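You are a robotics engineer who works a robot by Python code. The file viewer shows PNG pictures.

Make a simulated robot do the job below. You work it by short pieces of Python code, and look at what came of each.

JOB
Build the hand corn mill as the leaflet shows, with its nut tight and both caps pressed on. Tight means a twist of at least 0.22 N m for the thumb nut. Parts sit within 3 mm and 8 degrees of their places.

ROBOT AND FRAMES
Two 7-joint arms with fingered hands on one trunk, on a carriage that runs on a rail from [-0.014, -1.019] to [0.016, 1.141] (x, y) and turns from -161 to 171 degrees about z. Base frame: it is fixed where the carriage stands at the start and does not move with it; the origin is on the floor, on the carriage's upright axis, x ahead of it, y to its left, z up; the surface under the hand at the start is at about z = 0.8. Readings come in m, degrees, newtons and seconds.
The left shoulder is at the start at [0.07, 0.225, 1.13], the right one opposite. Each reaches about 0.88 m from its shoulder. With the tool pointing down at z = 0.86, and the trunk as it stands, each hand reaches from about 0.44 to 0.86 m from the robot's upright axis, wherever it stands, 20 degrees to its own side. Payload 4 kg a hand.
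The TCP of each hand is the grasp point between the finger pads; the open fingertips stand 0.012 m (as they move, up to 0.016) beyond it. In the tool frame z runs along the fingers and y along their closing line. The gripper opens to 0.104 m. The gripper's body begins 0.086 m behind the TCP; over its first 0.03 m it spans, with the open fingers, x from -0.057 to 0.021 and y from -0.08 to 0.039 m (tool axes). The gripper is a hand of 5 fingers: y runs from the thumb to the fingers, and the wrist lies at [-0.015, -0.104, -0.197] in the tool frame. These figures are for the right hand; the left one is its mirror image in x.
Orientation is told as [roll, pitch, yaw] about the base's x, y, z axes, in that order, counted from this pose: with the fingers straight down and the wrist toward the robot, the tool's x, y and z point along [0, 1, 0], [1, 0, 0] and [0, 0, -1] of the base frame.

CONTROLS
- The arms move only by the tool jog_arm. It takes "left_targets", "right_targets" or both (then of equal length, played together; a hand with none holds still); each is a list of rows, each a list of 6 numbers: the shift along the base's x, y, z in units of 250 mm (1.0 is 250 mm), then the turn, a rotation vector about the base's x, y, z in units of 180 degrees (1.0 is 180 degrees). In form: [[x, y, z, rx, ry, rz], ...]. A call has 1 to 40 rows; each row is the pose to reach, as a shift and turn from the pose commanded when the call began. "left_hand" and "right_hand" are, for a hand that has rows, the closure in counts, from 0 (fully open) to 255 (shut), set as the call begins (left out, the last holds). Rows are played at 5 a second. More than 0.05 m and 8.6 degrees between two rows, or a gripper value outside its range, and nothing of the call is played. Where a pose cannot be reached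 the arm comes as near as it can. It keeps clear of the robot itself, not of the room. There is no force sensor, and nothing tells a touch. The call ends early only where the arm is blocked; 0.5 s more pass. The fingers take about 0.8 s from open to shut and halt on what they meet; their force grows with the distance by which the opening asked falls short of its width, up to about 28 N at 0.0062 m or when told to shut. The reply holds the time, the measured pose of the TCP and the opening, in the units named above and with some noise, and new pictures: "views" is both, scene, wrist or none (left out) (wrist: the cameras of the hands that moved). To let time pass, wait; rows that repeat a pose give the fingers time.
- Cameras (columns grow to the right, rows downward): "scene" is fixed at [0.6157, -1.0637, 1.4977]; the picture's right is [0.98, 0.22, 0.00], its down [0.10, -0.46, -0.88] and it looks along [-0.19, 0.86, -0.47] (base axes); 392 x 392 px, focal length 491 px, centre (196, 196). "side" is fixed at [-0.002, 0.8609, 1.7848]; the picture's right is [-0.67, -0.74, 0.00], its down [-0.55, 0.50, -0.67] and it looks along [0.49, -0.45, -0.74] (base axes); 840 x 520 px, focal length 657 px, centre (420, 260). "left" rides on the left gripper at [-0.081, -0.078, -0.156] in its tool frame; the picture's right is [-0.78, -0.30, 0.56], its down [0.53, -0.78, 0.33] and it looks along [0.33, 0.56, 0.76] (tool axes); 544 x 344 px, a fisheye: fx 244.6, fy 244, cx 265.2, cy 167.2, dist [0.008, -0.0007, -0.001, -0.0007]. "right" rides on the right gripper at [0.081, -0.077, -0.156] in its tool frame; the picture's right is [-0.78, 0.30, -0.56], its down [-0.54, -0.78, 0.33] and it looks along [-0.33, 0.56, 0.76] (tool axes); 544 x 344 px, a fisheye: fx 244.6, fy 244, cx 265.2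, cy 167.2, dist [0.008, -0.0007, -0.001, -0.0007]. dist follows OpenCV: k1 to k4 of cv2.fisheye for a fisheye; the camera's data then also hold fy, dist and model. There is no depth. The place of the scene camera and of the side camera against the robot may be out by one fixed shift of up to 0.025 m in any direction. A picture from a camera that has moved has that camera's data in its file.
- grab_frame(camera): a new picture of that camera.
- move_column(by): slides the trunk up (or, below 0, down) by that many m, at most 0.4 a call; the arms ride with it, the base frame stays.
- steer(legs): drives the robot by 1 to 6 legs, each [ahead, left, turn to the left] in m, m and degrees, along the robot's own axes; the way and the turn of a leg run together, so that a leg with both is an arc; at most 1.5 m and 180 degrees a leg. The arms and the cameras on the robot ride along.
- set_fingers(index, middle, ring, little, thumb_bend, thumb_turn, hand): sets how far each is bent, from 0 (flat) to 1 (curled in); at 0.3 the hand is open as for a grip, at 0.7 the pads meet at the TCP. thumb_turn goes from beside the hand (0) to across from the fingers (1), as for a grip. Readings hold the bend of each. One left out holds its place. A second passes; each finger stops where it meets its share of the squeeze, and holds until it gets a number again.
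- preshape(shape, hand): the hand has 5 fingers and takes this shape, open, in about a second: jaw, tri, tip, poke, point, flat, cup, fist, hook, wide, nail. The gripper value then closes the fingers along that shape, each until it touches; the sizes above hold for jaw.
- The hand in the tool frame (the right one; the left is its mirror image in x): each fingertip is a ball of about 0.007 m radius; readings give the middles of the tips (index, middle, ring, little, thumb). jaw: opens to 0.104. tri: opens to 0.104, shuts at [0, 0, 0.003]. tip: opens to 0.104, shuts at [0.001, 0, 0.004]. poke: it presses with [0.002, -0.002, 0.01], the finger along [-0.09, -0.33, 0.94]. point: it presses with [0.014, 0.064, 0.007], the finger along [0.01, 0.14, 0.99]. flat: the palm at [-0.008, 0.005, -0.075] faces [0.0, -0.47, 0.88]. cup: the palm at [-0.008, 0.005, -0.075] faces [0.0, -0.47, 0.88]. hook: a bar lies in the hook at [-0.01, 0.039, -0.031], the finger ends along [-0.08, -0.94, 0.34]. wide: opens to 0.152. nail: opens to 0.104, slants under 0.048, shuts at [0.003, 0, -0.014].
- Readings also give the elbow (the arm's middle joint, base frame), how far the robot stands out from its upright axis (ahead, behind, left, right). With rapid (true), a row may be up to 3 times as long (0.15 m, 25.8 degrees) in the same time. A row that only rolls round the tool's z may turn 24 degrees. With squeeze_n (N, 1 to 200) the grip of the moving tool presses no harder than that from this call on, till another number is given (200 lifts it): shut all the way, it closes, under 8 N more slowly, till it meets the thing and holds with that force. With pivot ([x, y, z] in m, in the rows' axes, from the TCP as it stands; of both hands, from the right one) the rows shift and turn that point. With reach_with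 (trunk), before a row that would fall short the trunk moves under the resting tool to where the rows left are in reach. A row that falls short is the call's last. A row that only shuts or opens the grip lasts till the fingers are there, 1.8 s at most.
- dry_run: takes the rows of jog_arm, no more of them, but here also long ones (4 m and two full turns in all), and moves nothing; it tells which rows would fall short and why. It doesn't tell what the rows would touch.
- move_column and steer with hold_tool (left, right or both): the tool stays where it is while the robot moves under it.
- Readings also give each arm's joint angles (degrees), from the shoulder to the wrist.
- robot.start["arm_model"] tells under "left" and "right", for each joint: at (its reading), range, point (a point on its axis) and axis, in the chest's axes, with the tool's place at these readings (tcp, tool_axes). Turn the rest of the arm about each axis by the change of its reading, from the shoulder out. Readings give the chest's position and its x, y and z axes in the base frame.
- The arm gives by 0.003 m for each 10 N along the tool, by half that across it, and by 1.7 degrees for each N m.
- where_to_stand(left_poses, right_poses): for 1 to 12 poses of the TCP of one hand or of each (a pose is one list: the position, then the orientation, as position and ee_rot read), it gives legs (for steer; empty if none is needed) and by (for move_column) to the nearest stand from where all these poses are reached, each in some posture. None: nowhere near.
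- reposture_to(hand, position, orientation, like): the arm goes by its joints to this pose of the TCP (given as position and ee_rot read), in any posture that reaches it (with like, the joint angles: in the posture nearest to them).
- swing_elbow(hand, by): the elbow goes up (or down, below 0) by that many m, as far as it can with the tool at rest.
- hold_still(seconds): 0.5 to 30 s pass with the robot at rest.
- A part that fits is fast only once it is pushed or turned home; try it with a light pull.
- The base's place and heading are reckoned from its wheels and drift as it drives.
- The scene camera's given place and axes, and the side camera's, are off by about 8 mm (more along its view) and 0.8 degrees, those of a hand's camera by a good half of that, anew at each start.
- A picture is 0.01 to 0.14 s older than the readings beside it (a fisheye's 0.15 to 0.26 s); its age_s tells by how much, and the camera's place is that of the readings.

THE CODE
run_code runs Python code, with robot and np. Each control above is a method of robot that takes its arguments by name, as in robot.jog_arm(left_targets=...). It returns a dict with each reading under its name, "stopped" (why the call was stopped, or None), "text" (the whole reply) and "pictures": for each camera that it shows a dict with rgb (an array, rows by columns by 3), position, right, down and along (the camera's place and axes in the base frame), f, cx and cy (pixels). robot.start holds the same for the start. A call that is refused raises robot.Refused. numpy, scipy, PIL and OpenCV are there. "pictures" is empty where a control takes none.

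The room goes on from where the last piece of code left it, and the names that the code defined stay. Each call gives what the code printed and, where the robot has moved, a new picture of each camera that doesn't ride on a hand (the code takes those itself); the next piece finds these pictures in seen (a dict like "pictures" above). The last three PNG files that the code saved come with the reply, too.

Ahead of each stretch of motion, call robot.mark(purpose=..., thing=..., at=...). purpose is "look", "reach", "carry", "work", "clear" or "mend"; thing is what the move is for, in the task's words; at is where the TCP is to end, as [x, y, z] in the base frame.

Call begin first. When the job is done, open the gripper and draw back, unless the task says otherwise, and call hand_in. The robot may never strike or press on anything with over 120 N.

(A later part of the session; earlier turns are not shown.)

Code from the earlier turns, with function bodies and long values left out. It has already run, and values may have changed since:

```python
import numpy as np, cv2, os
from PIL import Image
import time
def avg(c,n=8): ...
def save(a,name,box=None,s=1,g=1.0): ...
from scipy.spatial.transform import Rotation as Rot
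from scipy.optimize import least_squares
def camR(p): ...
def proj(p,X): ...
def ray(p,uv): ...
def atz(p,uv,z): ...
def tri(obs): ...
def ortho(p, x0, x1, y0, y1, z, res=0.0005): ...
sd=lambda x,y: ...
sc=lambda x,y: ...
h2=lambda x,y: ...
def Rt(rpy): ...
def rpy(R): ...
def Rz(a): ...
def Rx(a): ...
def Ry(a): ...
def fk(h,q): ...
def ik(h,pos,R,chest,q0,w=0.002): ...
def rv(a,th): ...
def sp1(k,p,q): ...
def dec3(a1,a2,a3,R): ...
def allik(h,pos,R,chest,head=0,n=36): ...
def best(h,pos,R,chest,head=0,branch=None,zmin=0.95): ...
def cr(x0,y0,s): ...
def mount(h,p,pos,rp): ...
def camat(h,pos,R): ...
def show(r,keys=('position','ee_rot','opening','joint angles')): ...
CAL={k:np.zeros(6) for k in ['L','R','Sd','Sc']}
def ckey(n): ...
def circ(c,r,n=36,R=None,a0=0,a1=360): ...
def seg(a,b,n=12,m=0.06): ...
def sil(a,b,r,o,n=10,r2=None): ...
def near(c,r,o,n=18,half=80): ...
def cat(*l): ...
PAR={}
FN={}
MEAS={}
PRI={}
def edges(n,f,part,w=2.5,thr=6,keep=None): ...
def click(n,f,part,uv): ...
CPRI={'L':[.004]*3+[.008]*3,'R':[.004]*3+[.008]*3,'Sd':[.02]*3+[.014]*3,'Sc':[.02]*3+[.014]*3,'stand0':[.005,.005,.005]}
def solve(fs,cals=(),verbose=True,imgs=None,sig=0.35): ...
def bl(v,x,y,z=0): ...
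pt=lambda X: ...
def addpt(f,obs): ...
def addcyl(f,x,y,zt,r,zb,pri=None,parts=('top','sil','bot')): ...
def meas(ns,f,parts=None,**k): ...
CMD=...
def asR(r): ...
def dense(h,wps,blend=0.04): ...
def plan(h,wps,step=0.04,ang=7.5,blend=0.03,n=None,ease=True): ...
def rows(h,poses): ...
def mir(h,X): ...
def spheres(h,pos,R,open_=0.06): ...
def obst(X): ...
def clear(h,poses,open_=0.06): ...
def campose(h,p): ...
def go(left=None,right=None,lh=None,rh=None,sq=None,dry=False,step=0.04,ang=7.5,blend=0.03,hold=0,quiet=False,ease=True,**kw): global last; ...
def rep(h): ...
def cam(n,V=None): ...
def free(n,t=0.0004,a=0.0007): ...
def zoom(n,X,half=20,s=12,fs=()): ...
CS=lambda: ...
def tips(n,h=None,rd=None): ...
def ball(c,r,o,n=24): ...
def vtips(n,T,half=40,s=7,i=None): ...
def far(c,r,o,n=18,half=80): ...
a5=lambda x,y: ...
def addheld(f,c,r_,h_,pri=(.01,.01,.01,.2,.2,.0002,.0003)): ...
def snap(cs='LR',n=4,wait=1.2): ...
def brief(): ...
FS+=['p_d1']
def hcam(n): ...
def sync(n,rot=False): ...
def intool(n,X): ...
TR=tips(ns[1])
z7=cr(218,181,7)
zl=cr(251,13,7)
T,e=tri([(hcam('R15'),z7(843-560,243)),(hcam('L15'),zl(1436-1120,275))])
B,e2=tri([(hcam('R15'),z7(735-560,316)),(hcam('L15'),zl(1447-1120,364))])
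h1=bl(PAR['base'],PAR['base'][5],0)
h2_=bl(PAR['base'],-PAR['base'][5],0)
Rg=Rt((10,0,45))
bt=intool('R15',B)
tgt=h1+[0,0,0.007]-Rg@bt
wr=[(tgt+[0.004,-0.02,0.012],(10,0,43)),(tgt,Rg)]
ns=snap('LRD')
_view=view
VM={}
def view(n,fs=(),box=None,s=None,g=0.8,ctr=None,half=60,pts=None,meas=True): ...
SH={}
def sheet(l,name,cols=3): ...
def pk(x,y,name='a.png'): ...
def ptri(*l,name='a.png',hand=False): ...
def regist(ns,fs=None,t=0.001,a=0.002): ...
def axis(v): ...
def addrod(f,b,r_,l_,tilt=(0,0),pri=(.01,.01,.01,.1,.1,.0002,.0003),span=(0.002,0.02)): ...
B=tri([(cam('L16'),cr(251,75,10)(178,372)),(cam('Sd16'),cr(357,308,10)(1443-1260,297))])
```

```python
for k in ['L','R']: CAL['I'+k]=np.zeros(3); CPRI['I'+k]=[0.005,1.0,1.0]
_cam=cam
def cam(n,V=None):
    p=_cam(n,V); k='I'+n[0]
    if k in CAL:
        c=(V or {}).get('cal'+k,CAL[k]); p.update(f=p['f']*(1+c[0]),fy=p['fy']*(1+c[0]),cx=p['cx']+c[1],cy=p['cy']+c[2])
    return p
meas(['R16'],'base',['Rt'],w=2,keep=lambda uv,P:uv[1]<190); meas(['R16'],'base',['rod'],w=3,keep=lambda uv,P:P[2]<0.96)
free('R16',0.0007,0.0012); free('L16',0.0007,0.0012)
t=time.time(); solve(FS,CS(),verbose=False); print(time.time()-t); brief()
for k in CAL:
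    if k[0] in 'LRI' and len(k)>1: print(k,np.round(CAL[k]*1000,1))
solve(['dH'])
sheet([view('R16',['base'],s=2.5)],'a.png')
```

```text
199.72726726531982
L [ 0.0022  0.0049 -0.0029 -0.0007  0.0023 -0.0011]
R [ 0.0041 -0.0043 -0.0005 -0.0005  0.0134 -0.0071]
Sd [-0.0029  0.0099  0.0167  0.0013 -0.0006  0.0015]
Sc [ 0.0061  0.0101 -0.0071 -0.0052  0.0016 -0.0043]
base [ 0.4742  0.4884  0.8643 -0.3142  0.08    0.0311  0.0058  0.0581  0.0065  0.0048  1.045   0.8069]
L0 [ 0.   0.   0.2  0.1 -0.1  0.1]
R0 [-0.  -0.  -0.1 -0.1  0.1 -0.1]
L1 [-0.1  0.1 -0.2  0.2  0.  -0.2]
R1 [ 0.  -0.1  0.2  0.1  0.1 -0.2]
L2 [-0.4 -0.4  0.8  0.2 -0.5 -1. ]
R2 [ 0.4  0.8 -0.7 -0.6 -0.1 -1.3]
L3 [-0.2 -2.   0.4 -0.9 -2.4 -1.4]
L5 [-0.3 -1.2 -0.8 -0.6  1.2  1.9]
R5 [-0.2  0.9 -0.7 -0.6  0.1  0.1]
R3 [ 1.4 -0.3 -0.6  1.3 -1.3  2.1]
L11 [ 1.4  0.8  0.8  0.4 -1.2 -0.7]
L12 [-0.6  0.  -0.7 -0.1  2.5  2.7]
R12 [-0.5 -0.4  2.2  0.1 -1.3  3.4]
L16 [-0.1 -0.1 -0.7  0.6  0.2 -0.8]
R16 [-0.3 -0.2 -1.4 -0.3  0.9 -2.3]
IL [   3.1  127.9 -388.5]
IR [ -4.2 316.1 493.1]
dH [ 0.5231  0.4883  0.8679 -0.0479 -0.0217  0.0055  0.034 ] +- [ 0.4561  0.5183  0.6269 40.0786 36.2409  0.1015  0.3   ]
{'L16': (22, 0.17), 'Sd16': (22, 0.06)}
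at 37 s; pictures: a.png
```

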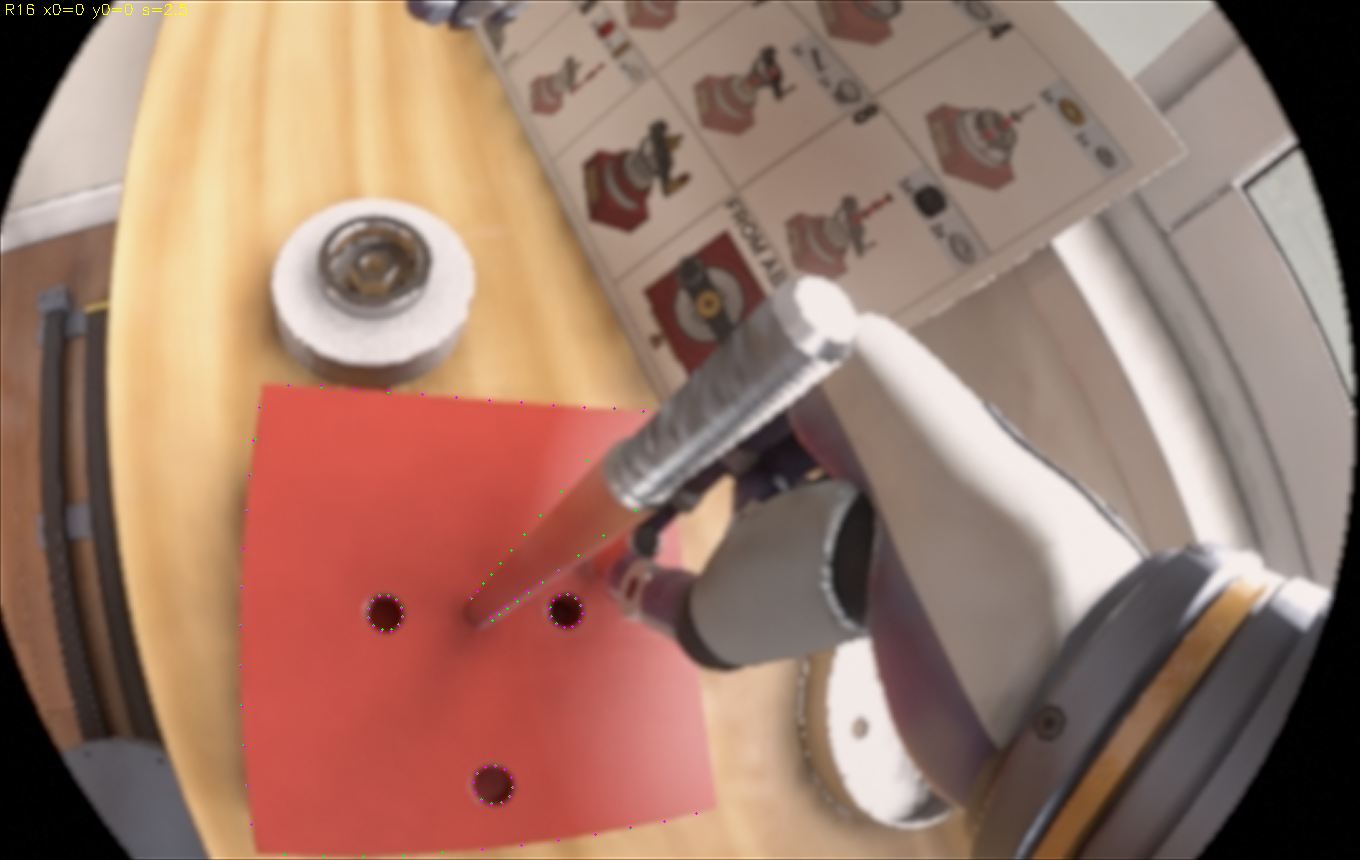

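```python
click('R16','dH','top',cr(217,192,10)(1010-600,238)); solve(['dH'])
h1=bl(PAR['base'],PAR['base'][5],0); h2_=bl(PAR['base'],-PAR['base'][5],0)
dl=h1+[0,0,0.004]-PAR['dH'][:3]; print(dl)
def nudge(h,d,R=None,step=0.01,hold=1,**k):
    return go(**{h:[(CMD[h][0]+np.array(d),R)]},step=step,hold=hold,**k)
def regbase(ns,parts=('h1','h2','h3','F','Lf','B'),ws=(3,1.5),**k):
    for w in ws:
        for n in ns:
            if n[0] in 'LR': meas([n],'base',parts,w=w,**k)
        regist([n for n in ns if n[0] in 'LR'],['base'])
def drop(f):
    for k in list(MEAS):
        if k[1]==f: MEAS.pop(k)
nudge('right',dl)
ns=snap('LRD')
CAL[ns[0]]=CAL['L16'].copy(); CAL[ns[1]]=CAL['R16'].copy(); regbase(ns,('h2','h3','F','Lf','B'),(2,))
v=PAR['dH'].copy(); drop('dH'); addrod('dH',v[:3]+dl,0.0055,0.034,v[3:5],pri=(.01,.01,.002,.02,.02,.0001,.0003))
for w in (2,1.2):
    meas([ns[0],ns[2]],'dH',['sil'],w=w,thr=4,keep=lambda uv,P:P[2]>h1[2]+0.008); solve(['dH'])
print(PAR['dH'][:3]-h1)
sheet([view(n,['dH','base'],ctr=h1+[0,0,0.012],half=h,s=s) for n,h,s in zip(ns,(20,30,20),(15,10,15))],'a.png')
```

```text
dH [ 0.5226  0.4887  0.8684 -0.0077  0.0311  0.0055  0.0341] +- [ 0.3193  0.4212  0.5343 16.0034 13.3889  0.1022  0.2926]
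{'L16': (22, 0.2), 'Sd16': (22, 0.02), 'R16': (2, 0.1)}
[-0.0189 -0.01   -0.0002]
t 37.9 right pos [0.5052, 0.4804, 0.8999] err mm [0.7 3.1 1.3] rot [10.5, 0.1, 45.0] open 0.0055 q [64.4, 3.0, -85.1, 81.8, -130.4, 53.9, -138.6]
L17 tcp from cam [0.4618 0.6894 0.9793] [-22.06  -0.1  -60.08] minus cmd mm [ 1.8 -0.6 -0.7] age 0.235
R17 tcp from cam [0.5048 0.4783 0.8977] [10.5   0.07 44.9 ] minus cmd mm [ 0.3  1.  -0.9] age 0.238
reg L17 [ 0.1 -0.3 -0.8  0.4 -0.4 -1.8]
reg R17 [-0.1  1.3 -0.3  0.5  0.3  0.5]
dH [ 0.5033  0.4795  0.8683 -0.0036  0.023   0.0055  0.034 ] +- [ 0.3723  0.4234  2.     18.2074 17.7584  0.0786  0.3   ]
{'L17': (12, 0.23), 'Sd17': (12, 0.09)}
dH [ 0.5034  0.4794  0.8683 -0.0051  0.0234  0.0055  0.034 ] +- [ 0.3687  0.4272  2.     18.223  17.7482  0.0786  0.3   ]
{'L17': (12, 0.21), 'Sd17': (12, 0.06)}
[-0.0004  0.0007  0.004 ]
at 38 s; pictures: scene, side, a.png
```

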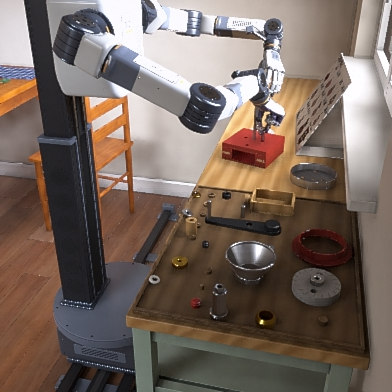

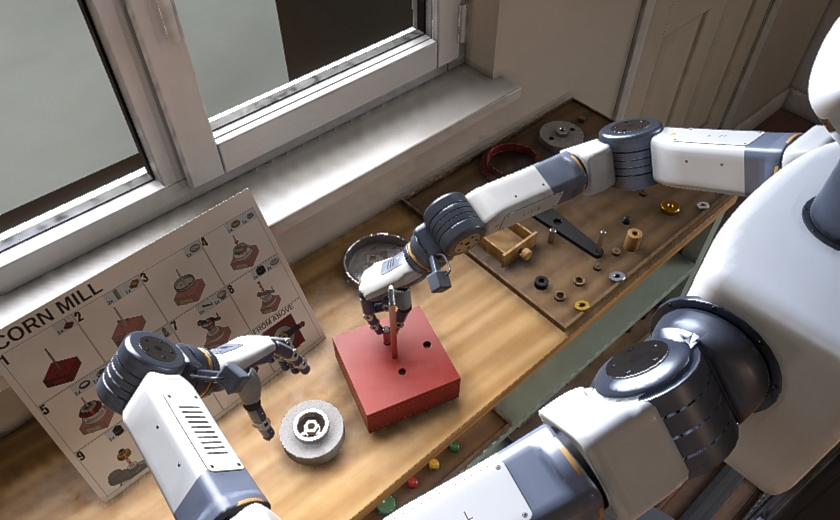

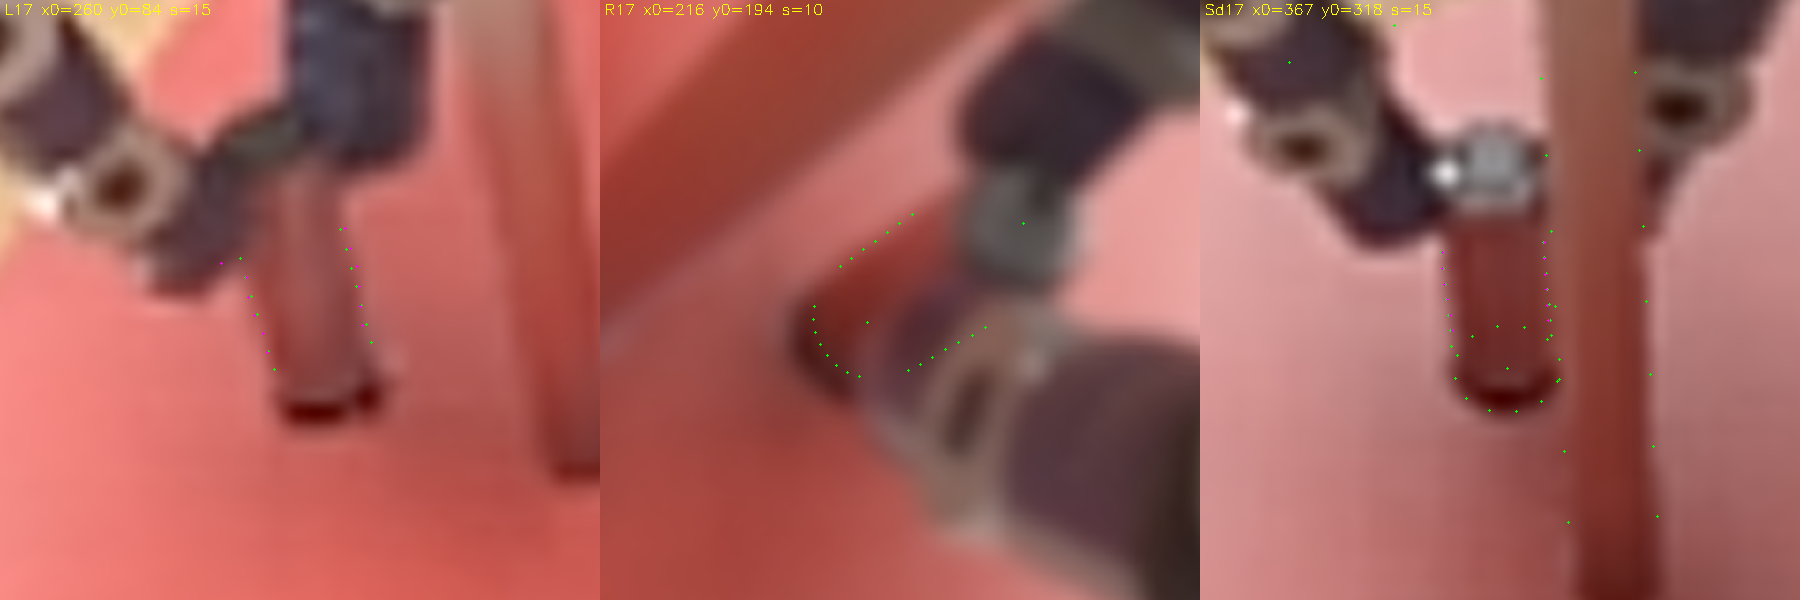

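```python
robot.mark(purpose='work',thing='dowel into its hole',at=[0.505,0.479,0.882])
p0=CMD['right'][0]
r=go(right=[(p0+[0.0003,-0.0005,-0.002],None),(p0+[0.0003,-0.0005,-0.012],None)],step=0.004,blend=0,hold=1); print(r['right_fingertips'])
ns=snap('LRD')
sheet([view(n,['base'],ctr=h1+[0,0,0.012],half=h,s=s) for n,h,s in zip(ns[::2],(20,20),(15,15))]+[view(ns[1],box=(216,194,276,254),s=10)],'a.png')
```

```text
t 39.2 right pos [0.5046, 0.478, 0.8861] err mm [-0.2  1.2 -0.5] rot [10.5, 0.1, 45.0] open 0.0055 q [63.5, 3.0, -85.8, 80.8, -131.0, 52.5, -139.0]
[[0.0013, 0.0078, 0.0047], [-0.0089, -0.0021, -0.0584], [-0.0248, -0.0052, -0.0648], [-0.0368, -0.0048, -0.0703], [-0.0006, -0.0131, 0.0028]]
L18 tcp from cam [0.4618 0.6895 0.9793] [-22.05  -0.1  -60.08] minus cmd mm [ 1.8 -0.5 -0.7] age 0.232
R18 tcp from cam [0.5046 0.478  0.8874] [10.47  0.06 44.95] minus cmd mm [-0.2  1.2  0.7] age 0.236
at 39 s; pictures: scene, side, a.png
```

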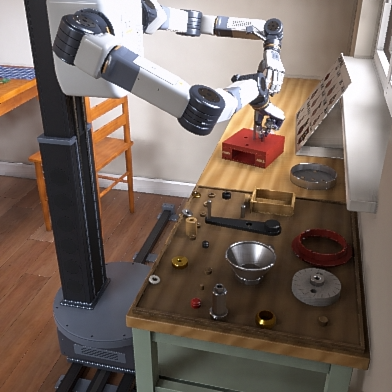

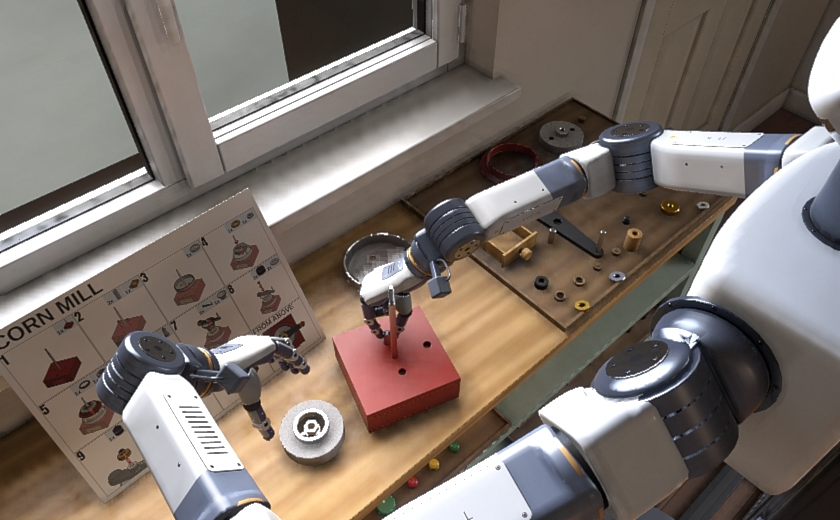

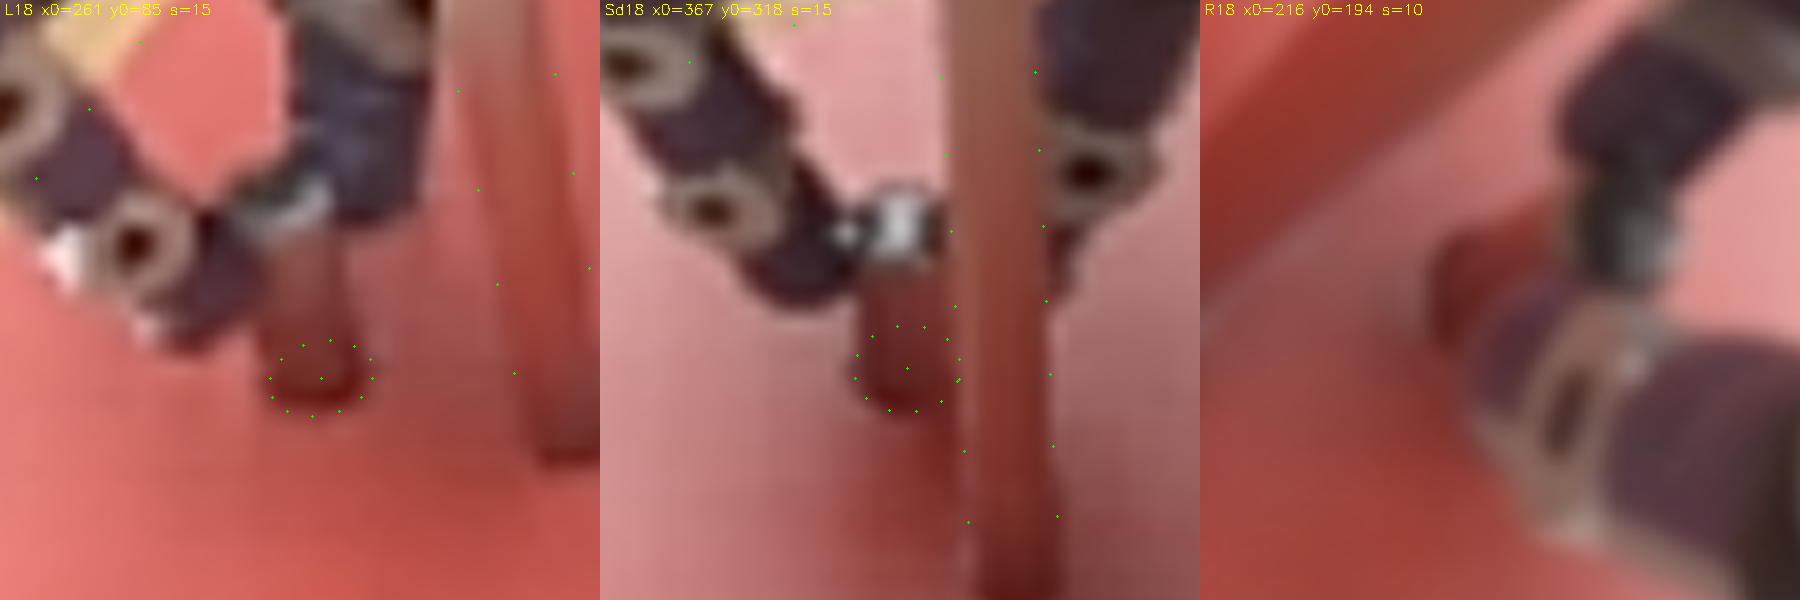

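```python
r=nudge('right',[0,0,-0.007],step=0.003); print(r['right_fingertips'])
ns=snap('LRD')
sheet([view(n,['base'],ctr=h1+[0,0,0.012],half=h,s=s) for n,h,s in zip(ns[::2],(20,20),(15,15))]+[view(ns[1],box=(216,194,276,254),s=10)],'a.png')
```

```text
t 40.3 right pos [0.5047, 0.4795, 0.8831] err mm [-0.1  2.7  3.5] rot [10.6, -0.2, 45.1] open 0.0058 q [63.2, 2.7, -86.0, 80.2, -131.3, 52.0, -139.1]
[[0.0013, 0.0078, 0.0047], [-0.0089, -0.0021, -0.0584], [-0.0248, -0.0052, -0.0648], [-0.0368, -0.0048, -0.0703], [-0.0006, -0.0131, 0.0028]]
L19 tcp from cam [0.4611 0.6885 0.9791] [-21.96  -0.04 -60.11] minus cmd mm [ 1.1 -1.5 -0.9] age 0.23
R19 tcp from cam [0.5035 0.4797 0.8839] [10.53 -0.12 45.02] minus cmd mm [-1.3  2.9  4.3] age 0.234
at 40 s; pictures: scene, side, a.png
```

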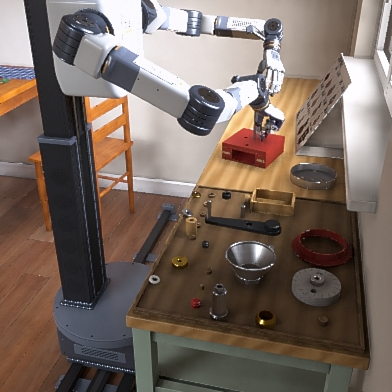

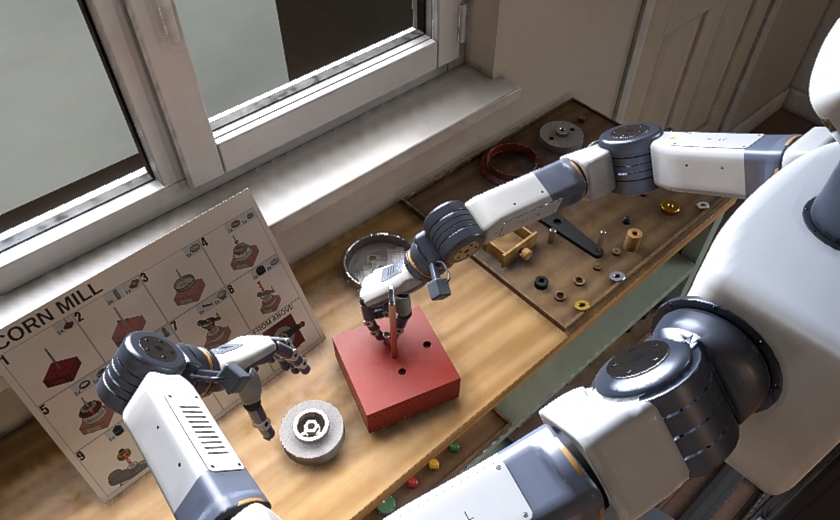

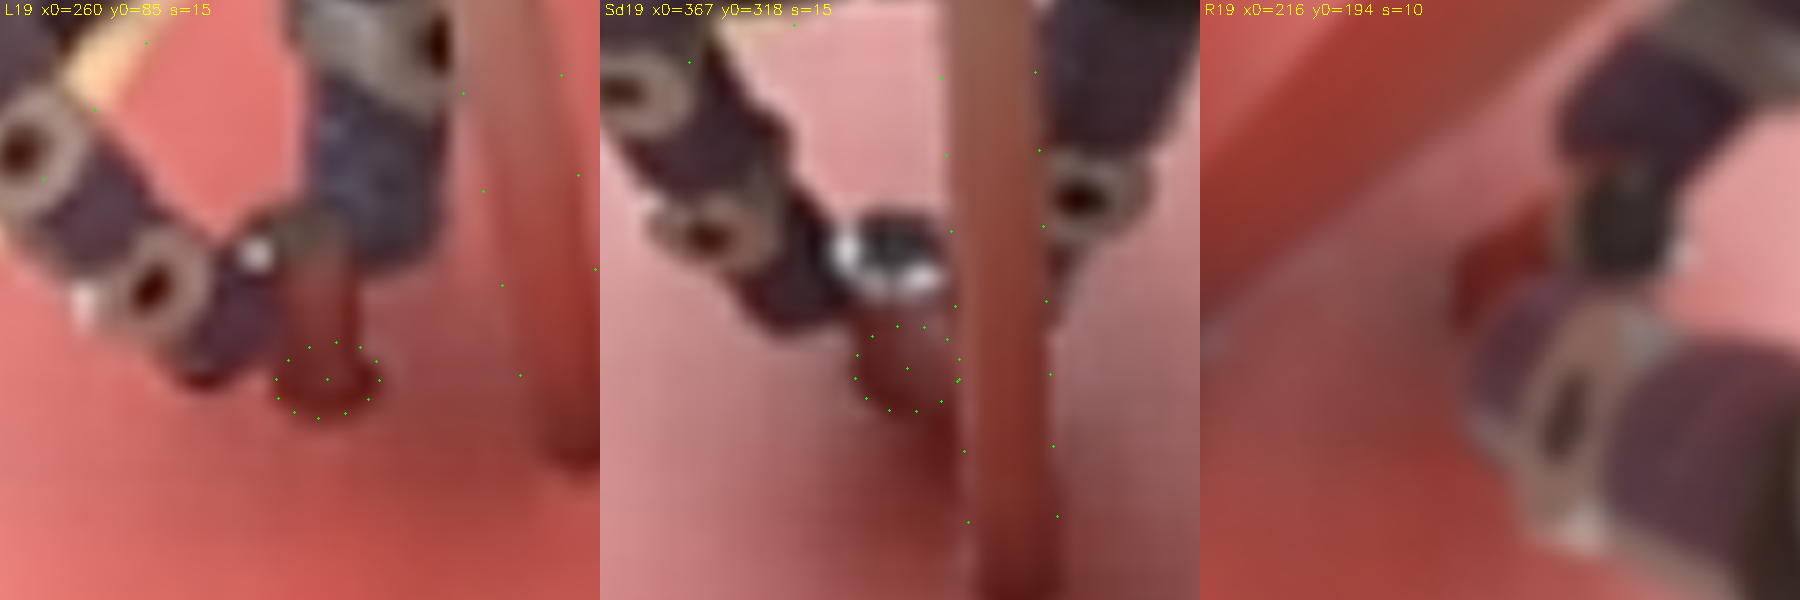

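```python
sheet([view('L3',box=(230,10,360,110),s=7),view('L5',box=(255,50,385,165),s=6),view('R2',box=(120,170,240,275),s=7),view('Sd11',box=(455,195,545,275),s=9)],'a.png',2)
sheet([view('R2',box=(0,85,100,140),s=9),view('Sc1',box=(215,135,280,175),s=14),view('L2',box=(190,255,250,344),s=7),view('L3',box=(120,260,190,344),s=7)],'b.png',2)
```

```text
at 40 s; pictures: a.png, b.png
```

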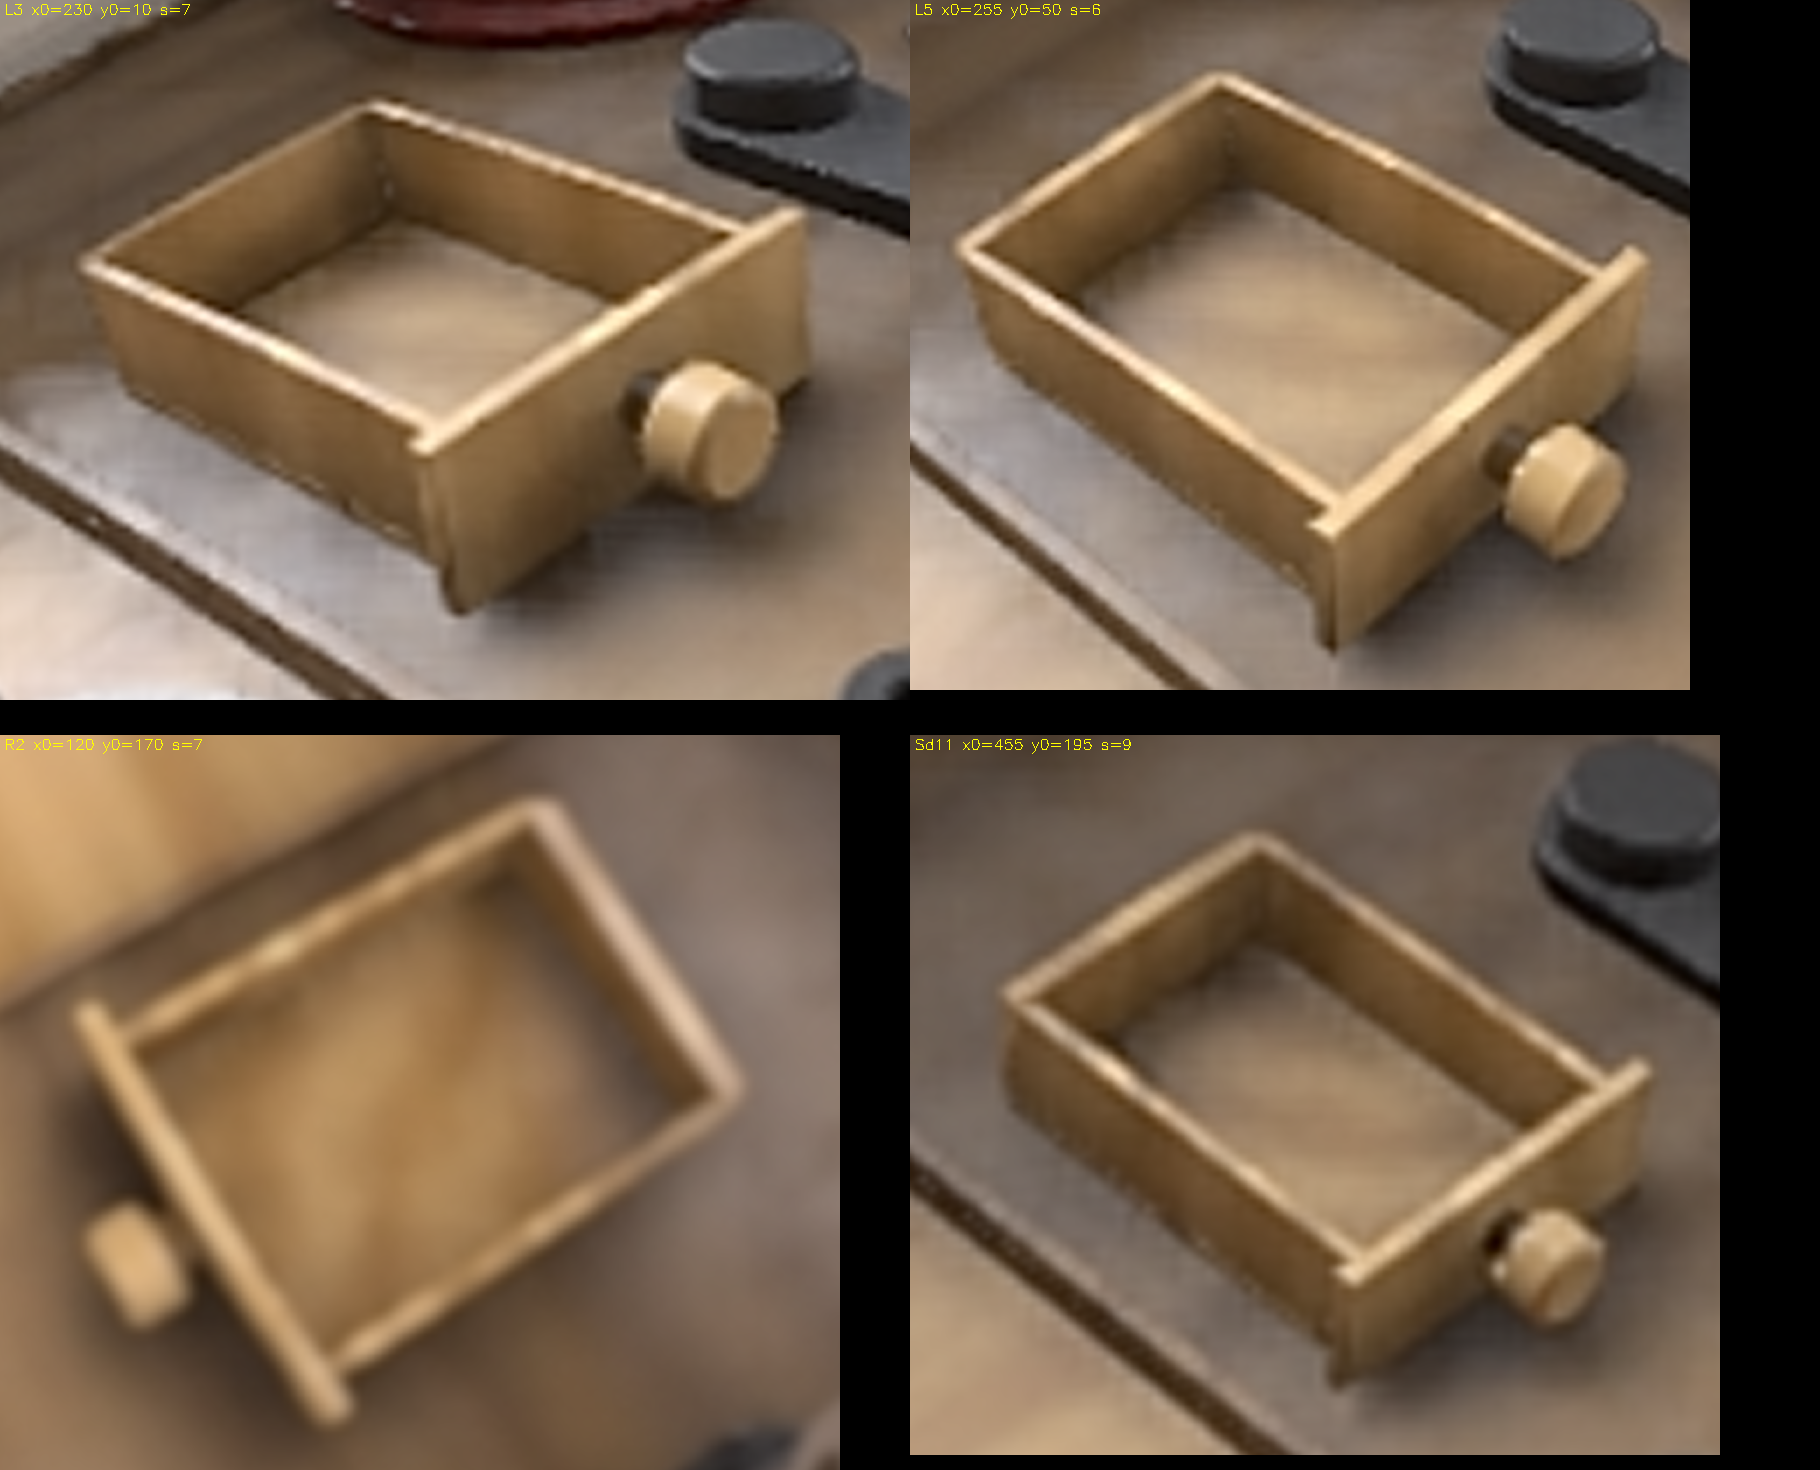

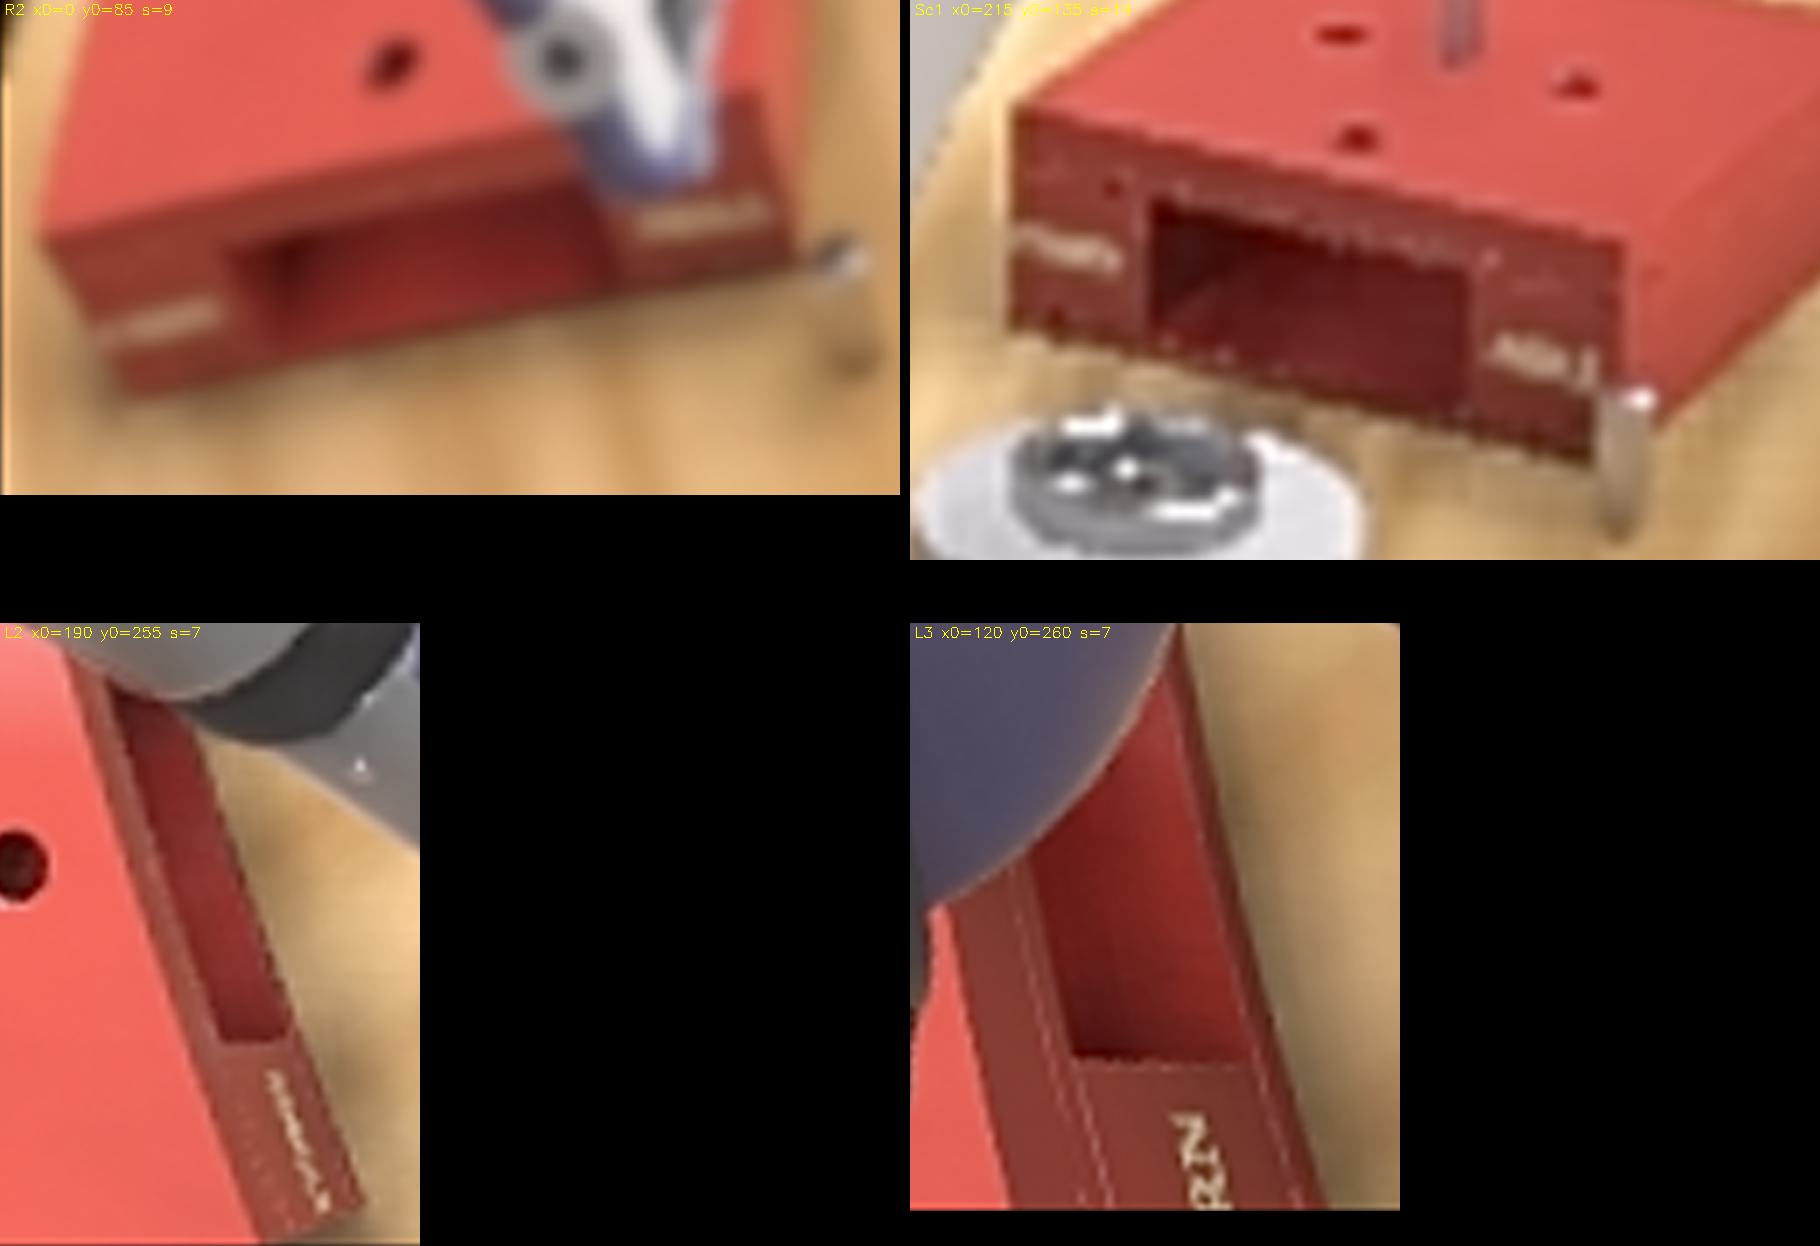

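```python
D={}
D['rearL']=ptri((78,263),(953,246),(528,795),(1000,993))
D['rearR']=ptri((372,99),(1221,71),(748,1092),(1258,831))
D['plateL']=ptri((423,456),(1329,537),(73,1012),(1355,1285))
D['plateR']=ptri((806,214),(1648,258),(325,1430),(1652,1070))
D['plateLbot']=ptri((461,615),(1337,654),(1342,1388))
D['rearLbot']=ptri((126,394),(996,360),(1012,1100))
D['bodyL']=ptri((412,438),(1313,515),(1337,1262))
D['bodyLbot']=ptri((440,567),(1315,595),(1328,1345))
D['knob']=ptri((738,450),(1588,507),(1565,1280))
v=PAR['base']; Bz=rv([0,0,1],v[3])
def onfront(x,y,name='b.png'):
    n,uv=pk(x,y,name); p=cam(n); o=(p['position']-v[:3])@Bz; d=ray(p,uv)@Bz; return o+d*(-v[4]-o[1])/d[1]
for q in [(1150,200),(1474,268),(1146,337),(1468,410),(1008,330),(1592,462),(221,1043),(288,1040),(365,1208),(1074,1057),(1249,1064),(1215,900),(1170,650),(1110,1205),(226,247),(272,350),(622,278),(130,400),(797,260)]: print(q,onfront(*q))
```

```text
tri [0.626  0.172  0.8441] res mm [2.  0.5 1.  1.7]
tri [0.6269 0.0905 0.8422] res mm [1.3 0.3 2.  0.5]
tri [0.5147 0.1801 0.8466] res mm [0.6 0.4 0.3 0.4]
tri [0.5132 0.0854 0.8461] res mm [0.4 0.5 1.6 0.9]
tri [0.5131 0.1806 0.8141] res mm [0.5 0.5 1. ]
tri [0.624  0.1705 0.8104] res mm [1.  0.9 1.8]
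tri [0.5217 0.1767 0.8446] res mm [0.2 0.8 0.8]
tri [0.5242 0.1741 0.8145] res mm [0.7 0.2 0.8]
tri [0.4944 0.1314 0.8275] res mm [0.5 0.7 1.2]
(1150, 200) [-0.042  -0.08   -0.0164]
(1474, 268) [ 0.0422 -0.08   -0.0147]
(1146, 337) [-0.0415 -0.08   -0.0519]
(1468, 410) [ 0.0431 -0.08   -0.0507]
(1008, 330) [-0.0788 -0.08   -0.0588]
(1592, 462) [ 0.0751 -0.08   -0.0563]
(221, 1043) [-0.042  -0.08   -0.0158]
(288, 1040) [-0.0426 -0.08   -0.0496]
(365, 1208) [-0.0808 -0.08   -0.0568]
(1074, 1057) [-0.0427 -0.08   -0.0159]
(1249, 1064) [-0.0434 -0.08   -0.05  ]
(1215, 900) [-0.0209 -0.08   -0.0518]
(1170, 650) [ 0.0155 -0.08   -0.054 ]
(1110, 1205) [-0.0598 -0.08   -0.0156]
(226, 247) [-0.0399 -0.08   -0.0164]
(272, 350) [-0.0418 -0.08   -0.0505]
(622, 278) [ 0.0408 -0.08   -0.0495]
(130, 400) [-0.0807 -0.08   -0.0561]
(797, 260) [ 0.079  -0.08   -0.0531]
at 40 s; pictures: none, as the robot has not moved
```

```python
def armarm(pl,pr,ol=0.06,orr=0.06):
    m=(9,0)
    for i,(a,b) in enumerate(zip(pl,pr)):
        X,r1=spheres('left',*a,ol); Y,r2=spheres('right',*b,orr); d=(np.linalg.norm(X[:,None]-Y[None],axis=2)-r1[:,None]-r2[None]).min(); m=min(m,(round(d,3),i))
    return m
def chk(left=None,right=None,ol=0.06,orr=0.06,step=0.04,ang=7.5,blend=0.03):
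    W={h:w for h,w in(('left',left),('right',right)) if w is not None}
    n=max(len(plan(h,w,step,ang,blend)) for h,w in W.items()); PL={h:(plan(h,W[h],step,ang,blend,n) if h in W else [CMD[h]]*n) for h in('left','right')}
    for h in W: print(h,n,'rows',clear(h,PL[h],ol if h=='left' else orr))
    print('arm-arm',armarm(PL['left'],PL['right'],ol,orr))
    print(robot.dry_run(**{h+'_targets':rows(h,PL[h][:40]) for h in W})['text'].split('fingertips at')[0])
robot.mark(purpose='clear',thing='dowel',at=[0.52,0.47,0.96])
nudge('right',[0,0,0.003],rh=195,hold=2)
p0=CMD['right'][0]
wr=[(p0+[0.002,-0.001,0.05],None),((0.55,0.33,0.99),(5,0,25)),((0.58,-0.13,1.02),(0,0,-45))]
wl=[((0.46,0.68,1.10),(-10,0,-55)),((0.46,0.56,1.13),(-10,0,-50))]
chk(wl,wr,orr=0.02)
ch=np.array([0.004,0.282,1.25])
for nm,pos,rp in [('drawer',(0.545,0.132,0.83),(0,0,-90.8)),('drawerup',(0.545,0.132,0.92),(0,0,-90.8)),('mid',(0.45,0.25,0.90),(0,0,-50)),('ins0',(0.41,0.29,0.83),(0,0,-18)),('ins1',(0.44,0.39,0.83),(0,0,-18))]:
    for b in(-1,1): s=best('right',pos,Rt(rp),ch,branch=b); print(nm,b,round(s[0]),np.round(s[1]),s[2])
```

```text
t 41.4 right pos [0.5057, 0.4779, 0.8815] err mm [ 0.9  1.1 -1.1] rot [10.5, 0.1, 45.0] open 0.0235 q [63.2, 2.9, -86.1, 80.3, -131.2, 52.0, -139.0]
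left 19 rows {}
right 19 rows {'rod': (0.018, 0, 23), 'base': (0.026, 0, 18)}
arm-arm (np.float64(0.128), 0)
every row is in reach
left 
drawer -1 23 [  83.   13. -120.   78. -104.   92.  -19.] [ 0.4054 -0.0028  1.1991]
drawer 1 13 [  77.   16. -111.   78.   68.  -98.  159.] [ 0.3967 -0.0168  1.1701]
drawerup -1 18 [  95.   16. -120.   86.  -96.   97.  -19.] [ 0.4059 -0.0178  1.2665]
drawerup 1 11 [  88.   18. -111.   86.   77. -104.  160.] [ 0.4021 -0.0328  1.2332]
mid -1 22 [  97.    2. -125.  107. -108.   89.  -21.] [0.4129 0.0624 1.283 ]
mid 1 16 [  91.    6. -118.  107.   66.  -96.  156.] [0.4141 0.0394 1.2455]
ins0 -1 21 [  82.    3. -126.  111. -138.   88.  -38.] [0.4099 0.0545 1.1937]
ins0 1 22 [  76.    7. -119.  111.   37.  -93.  135.] [0.4004 0.0303 1.1566]
ins1 -1 18 [  67.   -4. -107.   91. -146.   96.  -58.] [0.3813 0.1017 1.1102]
ins1 1 19 [  67.   -4. -107.   91.   34.  -96.  122.] [0.3813 0.1017 1.1102]
at 41 s; pictures: scene, side
```

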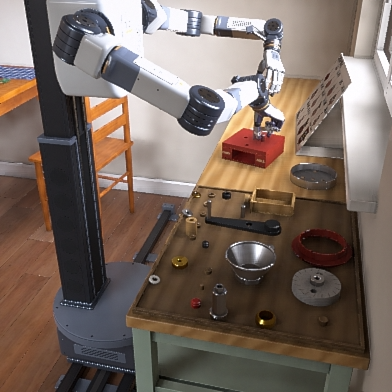

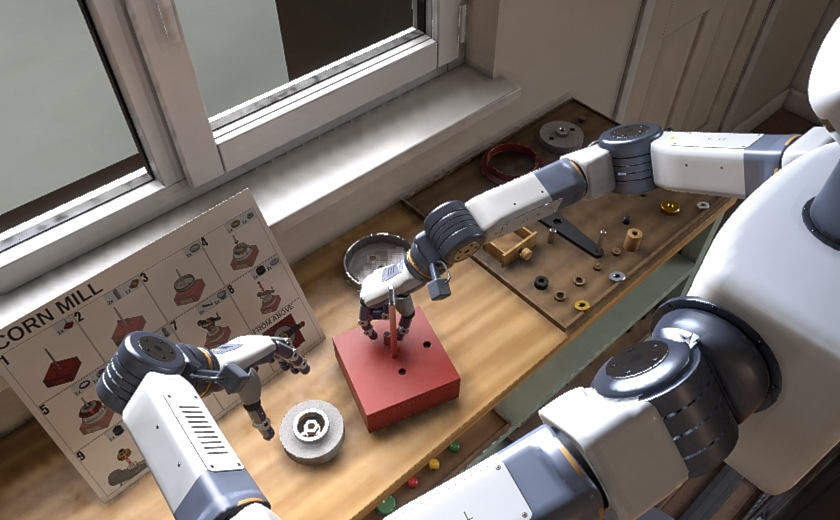

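```python
r=go(wl,wr); print(r['right_elbow'])
robot.mark(purpose='reach',thing='second dowel',at=[0.498,0.058,0.895])
r=robot.preshape(shape='tip',hand='left'); last=r
d2=PAR['p_d2']; print(d2)
wl=[((0.47,0.35,1.10),(-10,0,-40)),((0.498,0.08,0.96),(-10,0,-30)),((0.498,0.058,0.895),(-10,0,-30))]
chk(wl,None,ol=0.03,orr=0.02)
```

```text
t 45.8 left pos [0.4616, 0.5603, 1.1289] err mm [ 1.6  0.3 -1.1] rot [-10.0, -0.2, -50.2] open 0.0901 q [59.9, 72.6, -40.9, 112.2, 106.5, -77.4, -9.8]
t 45.8 right pos [0.5807, -0.1272, 1.0182] err mm [ 0.7  2.8 -1.8] rot [0.3, 0.1, -44.8] open 0.024 q [70.3, 65.5, -70.1, 104.1, -133.9, 87.9, -98.5]
[0.2271, -0.2448, 1.1973]
[0.4983 0.058  0.845 ]
left 17 rows {}
arm-arm (np.float64(0.109), 13)
every row is in reach
left
at 47 s; pictures: scene, side
```

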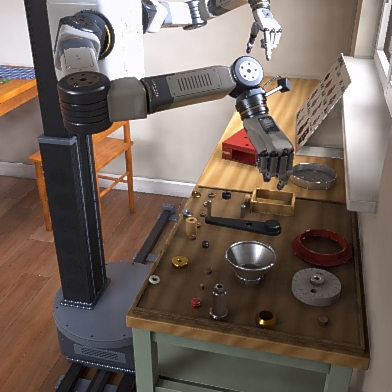

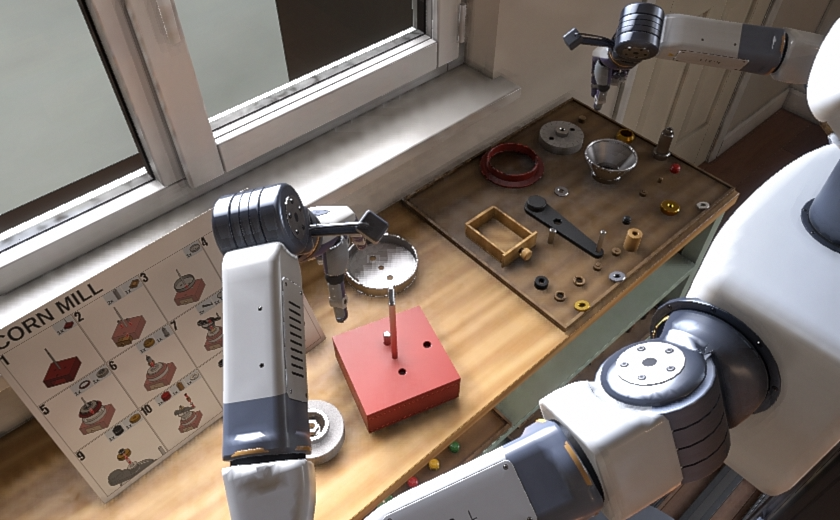

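```python
n0=snap('LRD')
r=go(wl,lh=165,hold=1); print(r['left_elbow'],r['left_fingertips'])
ns=snap('LR'); TL=tips(ns[0])
addcyl('d2',*PAR['p_d2'],0.0055,0.811)
sheet([view(ns[0],['d2'],s=2.5,meas=False,pts=TL)],'a.png'); sheet([view(n0[1],['d2'],s=2.5,meas=False)],'b.png')
```

```text
L20 tcp from cam [0.4618 0.5598 1.1286] [-10.08  -0.22 -50.38] minus cmd mm [ 1.8 -0.2 -1.4] age 0.22
R20 tcp from cam [ 0.5796 -0.1294  1.0198] [  0.29  -0.02 -44.82] minus cmd mm [-0.4  0.6 -0.2] age 0.233
t 53.5 left pos [0.4982, 0.0567, 0.8958] err mm [ 0.2 -1.3  0.8] rot [-10.0, -0.2, -30.1] open 0.0368 q [62.5, -3.5, -85.8, 80.6, 35.5, -62.4, 62.5]
[0.3715, 0.4695, 1.0903] [[0.0, 0.0254, 0.004], [0.0093, -0.0045, -0.0468], [0.0245, -0.0067, -0.0552], [0.0355, -0.0077, -0.0603], [0.0002, -0.0262, 0.0029]]
L21 tcp from cam [0.4984 0.0571 0.8948] [-10.04  -0.14 -30.1 ] minus cmd mm [ 0.4 -0.9 -0.2] age 0.221
R21 tcp from cam [ 0.5795 -0.1294  1.02  ] [  0.3   -0.03 -44.82] minus cmd mm [-0.5  0.6  0. ] age 0.258
at 53 s; pictures: scene, side, a.png, b.png
```

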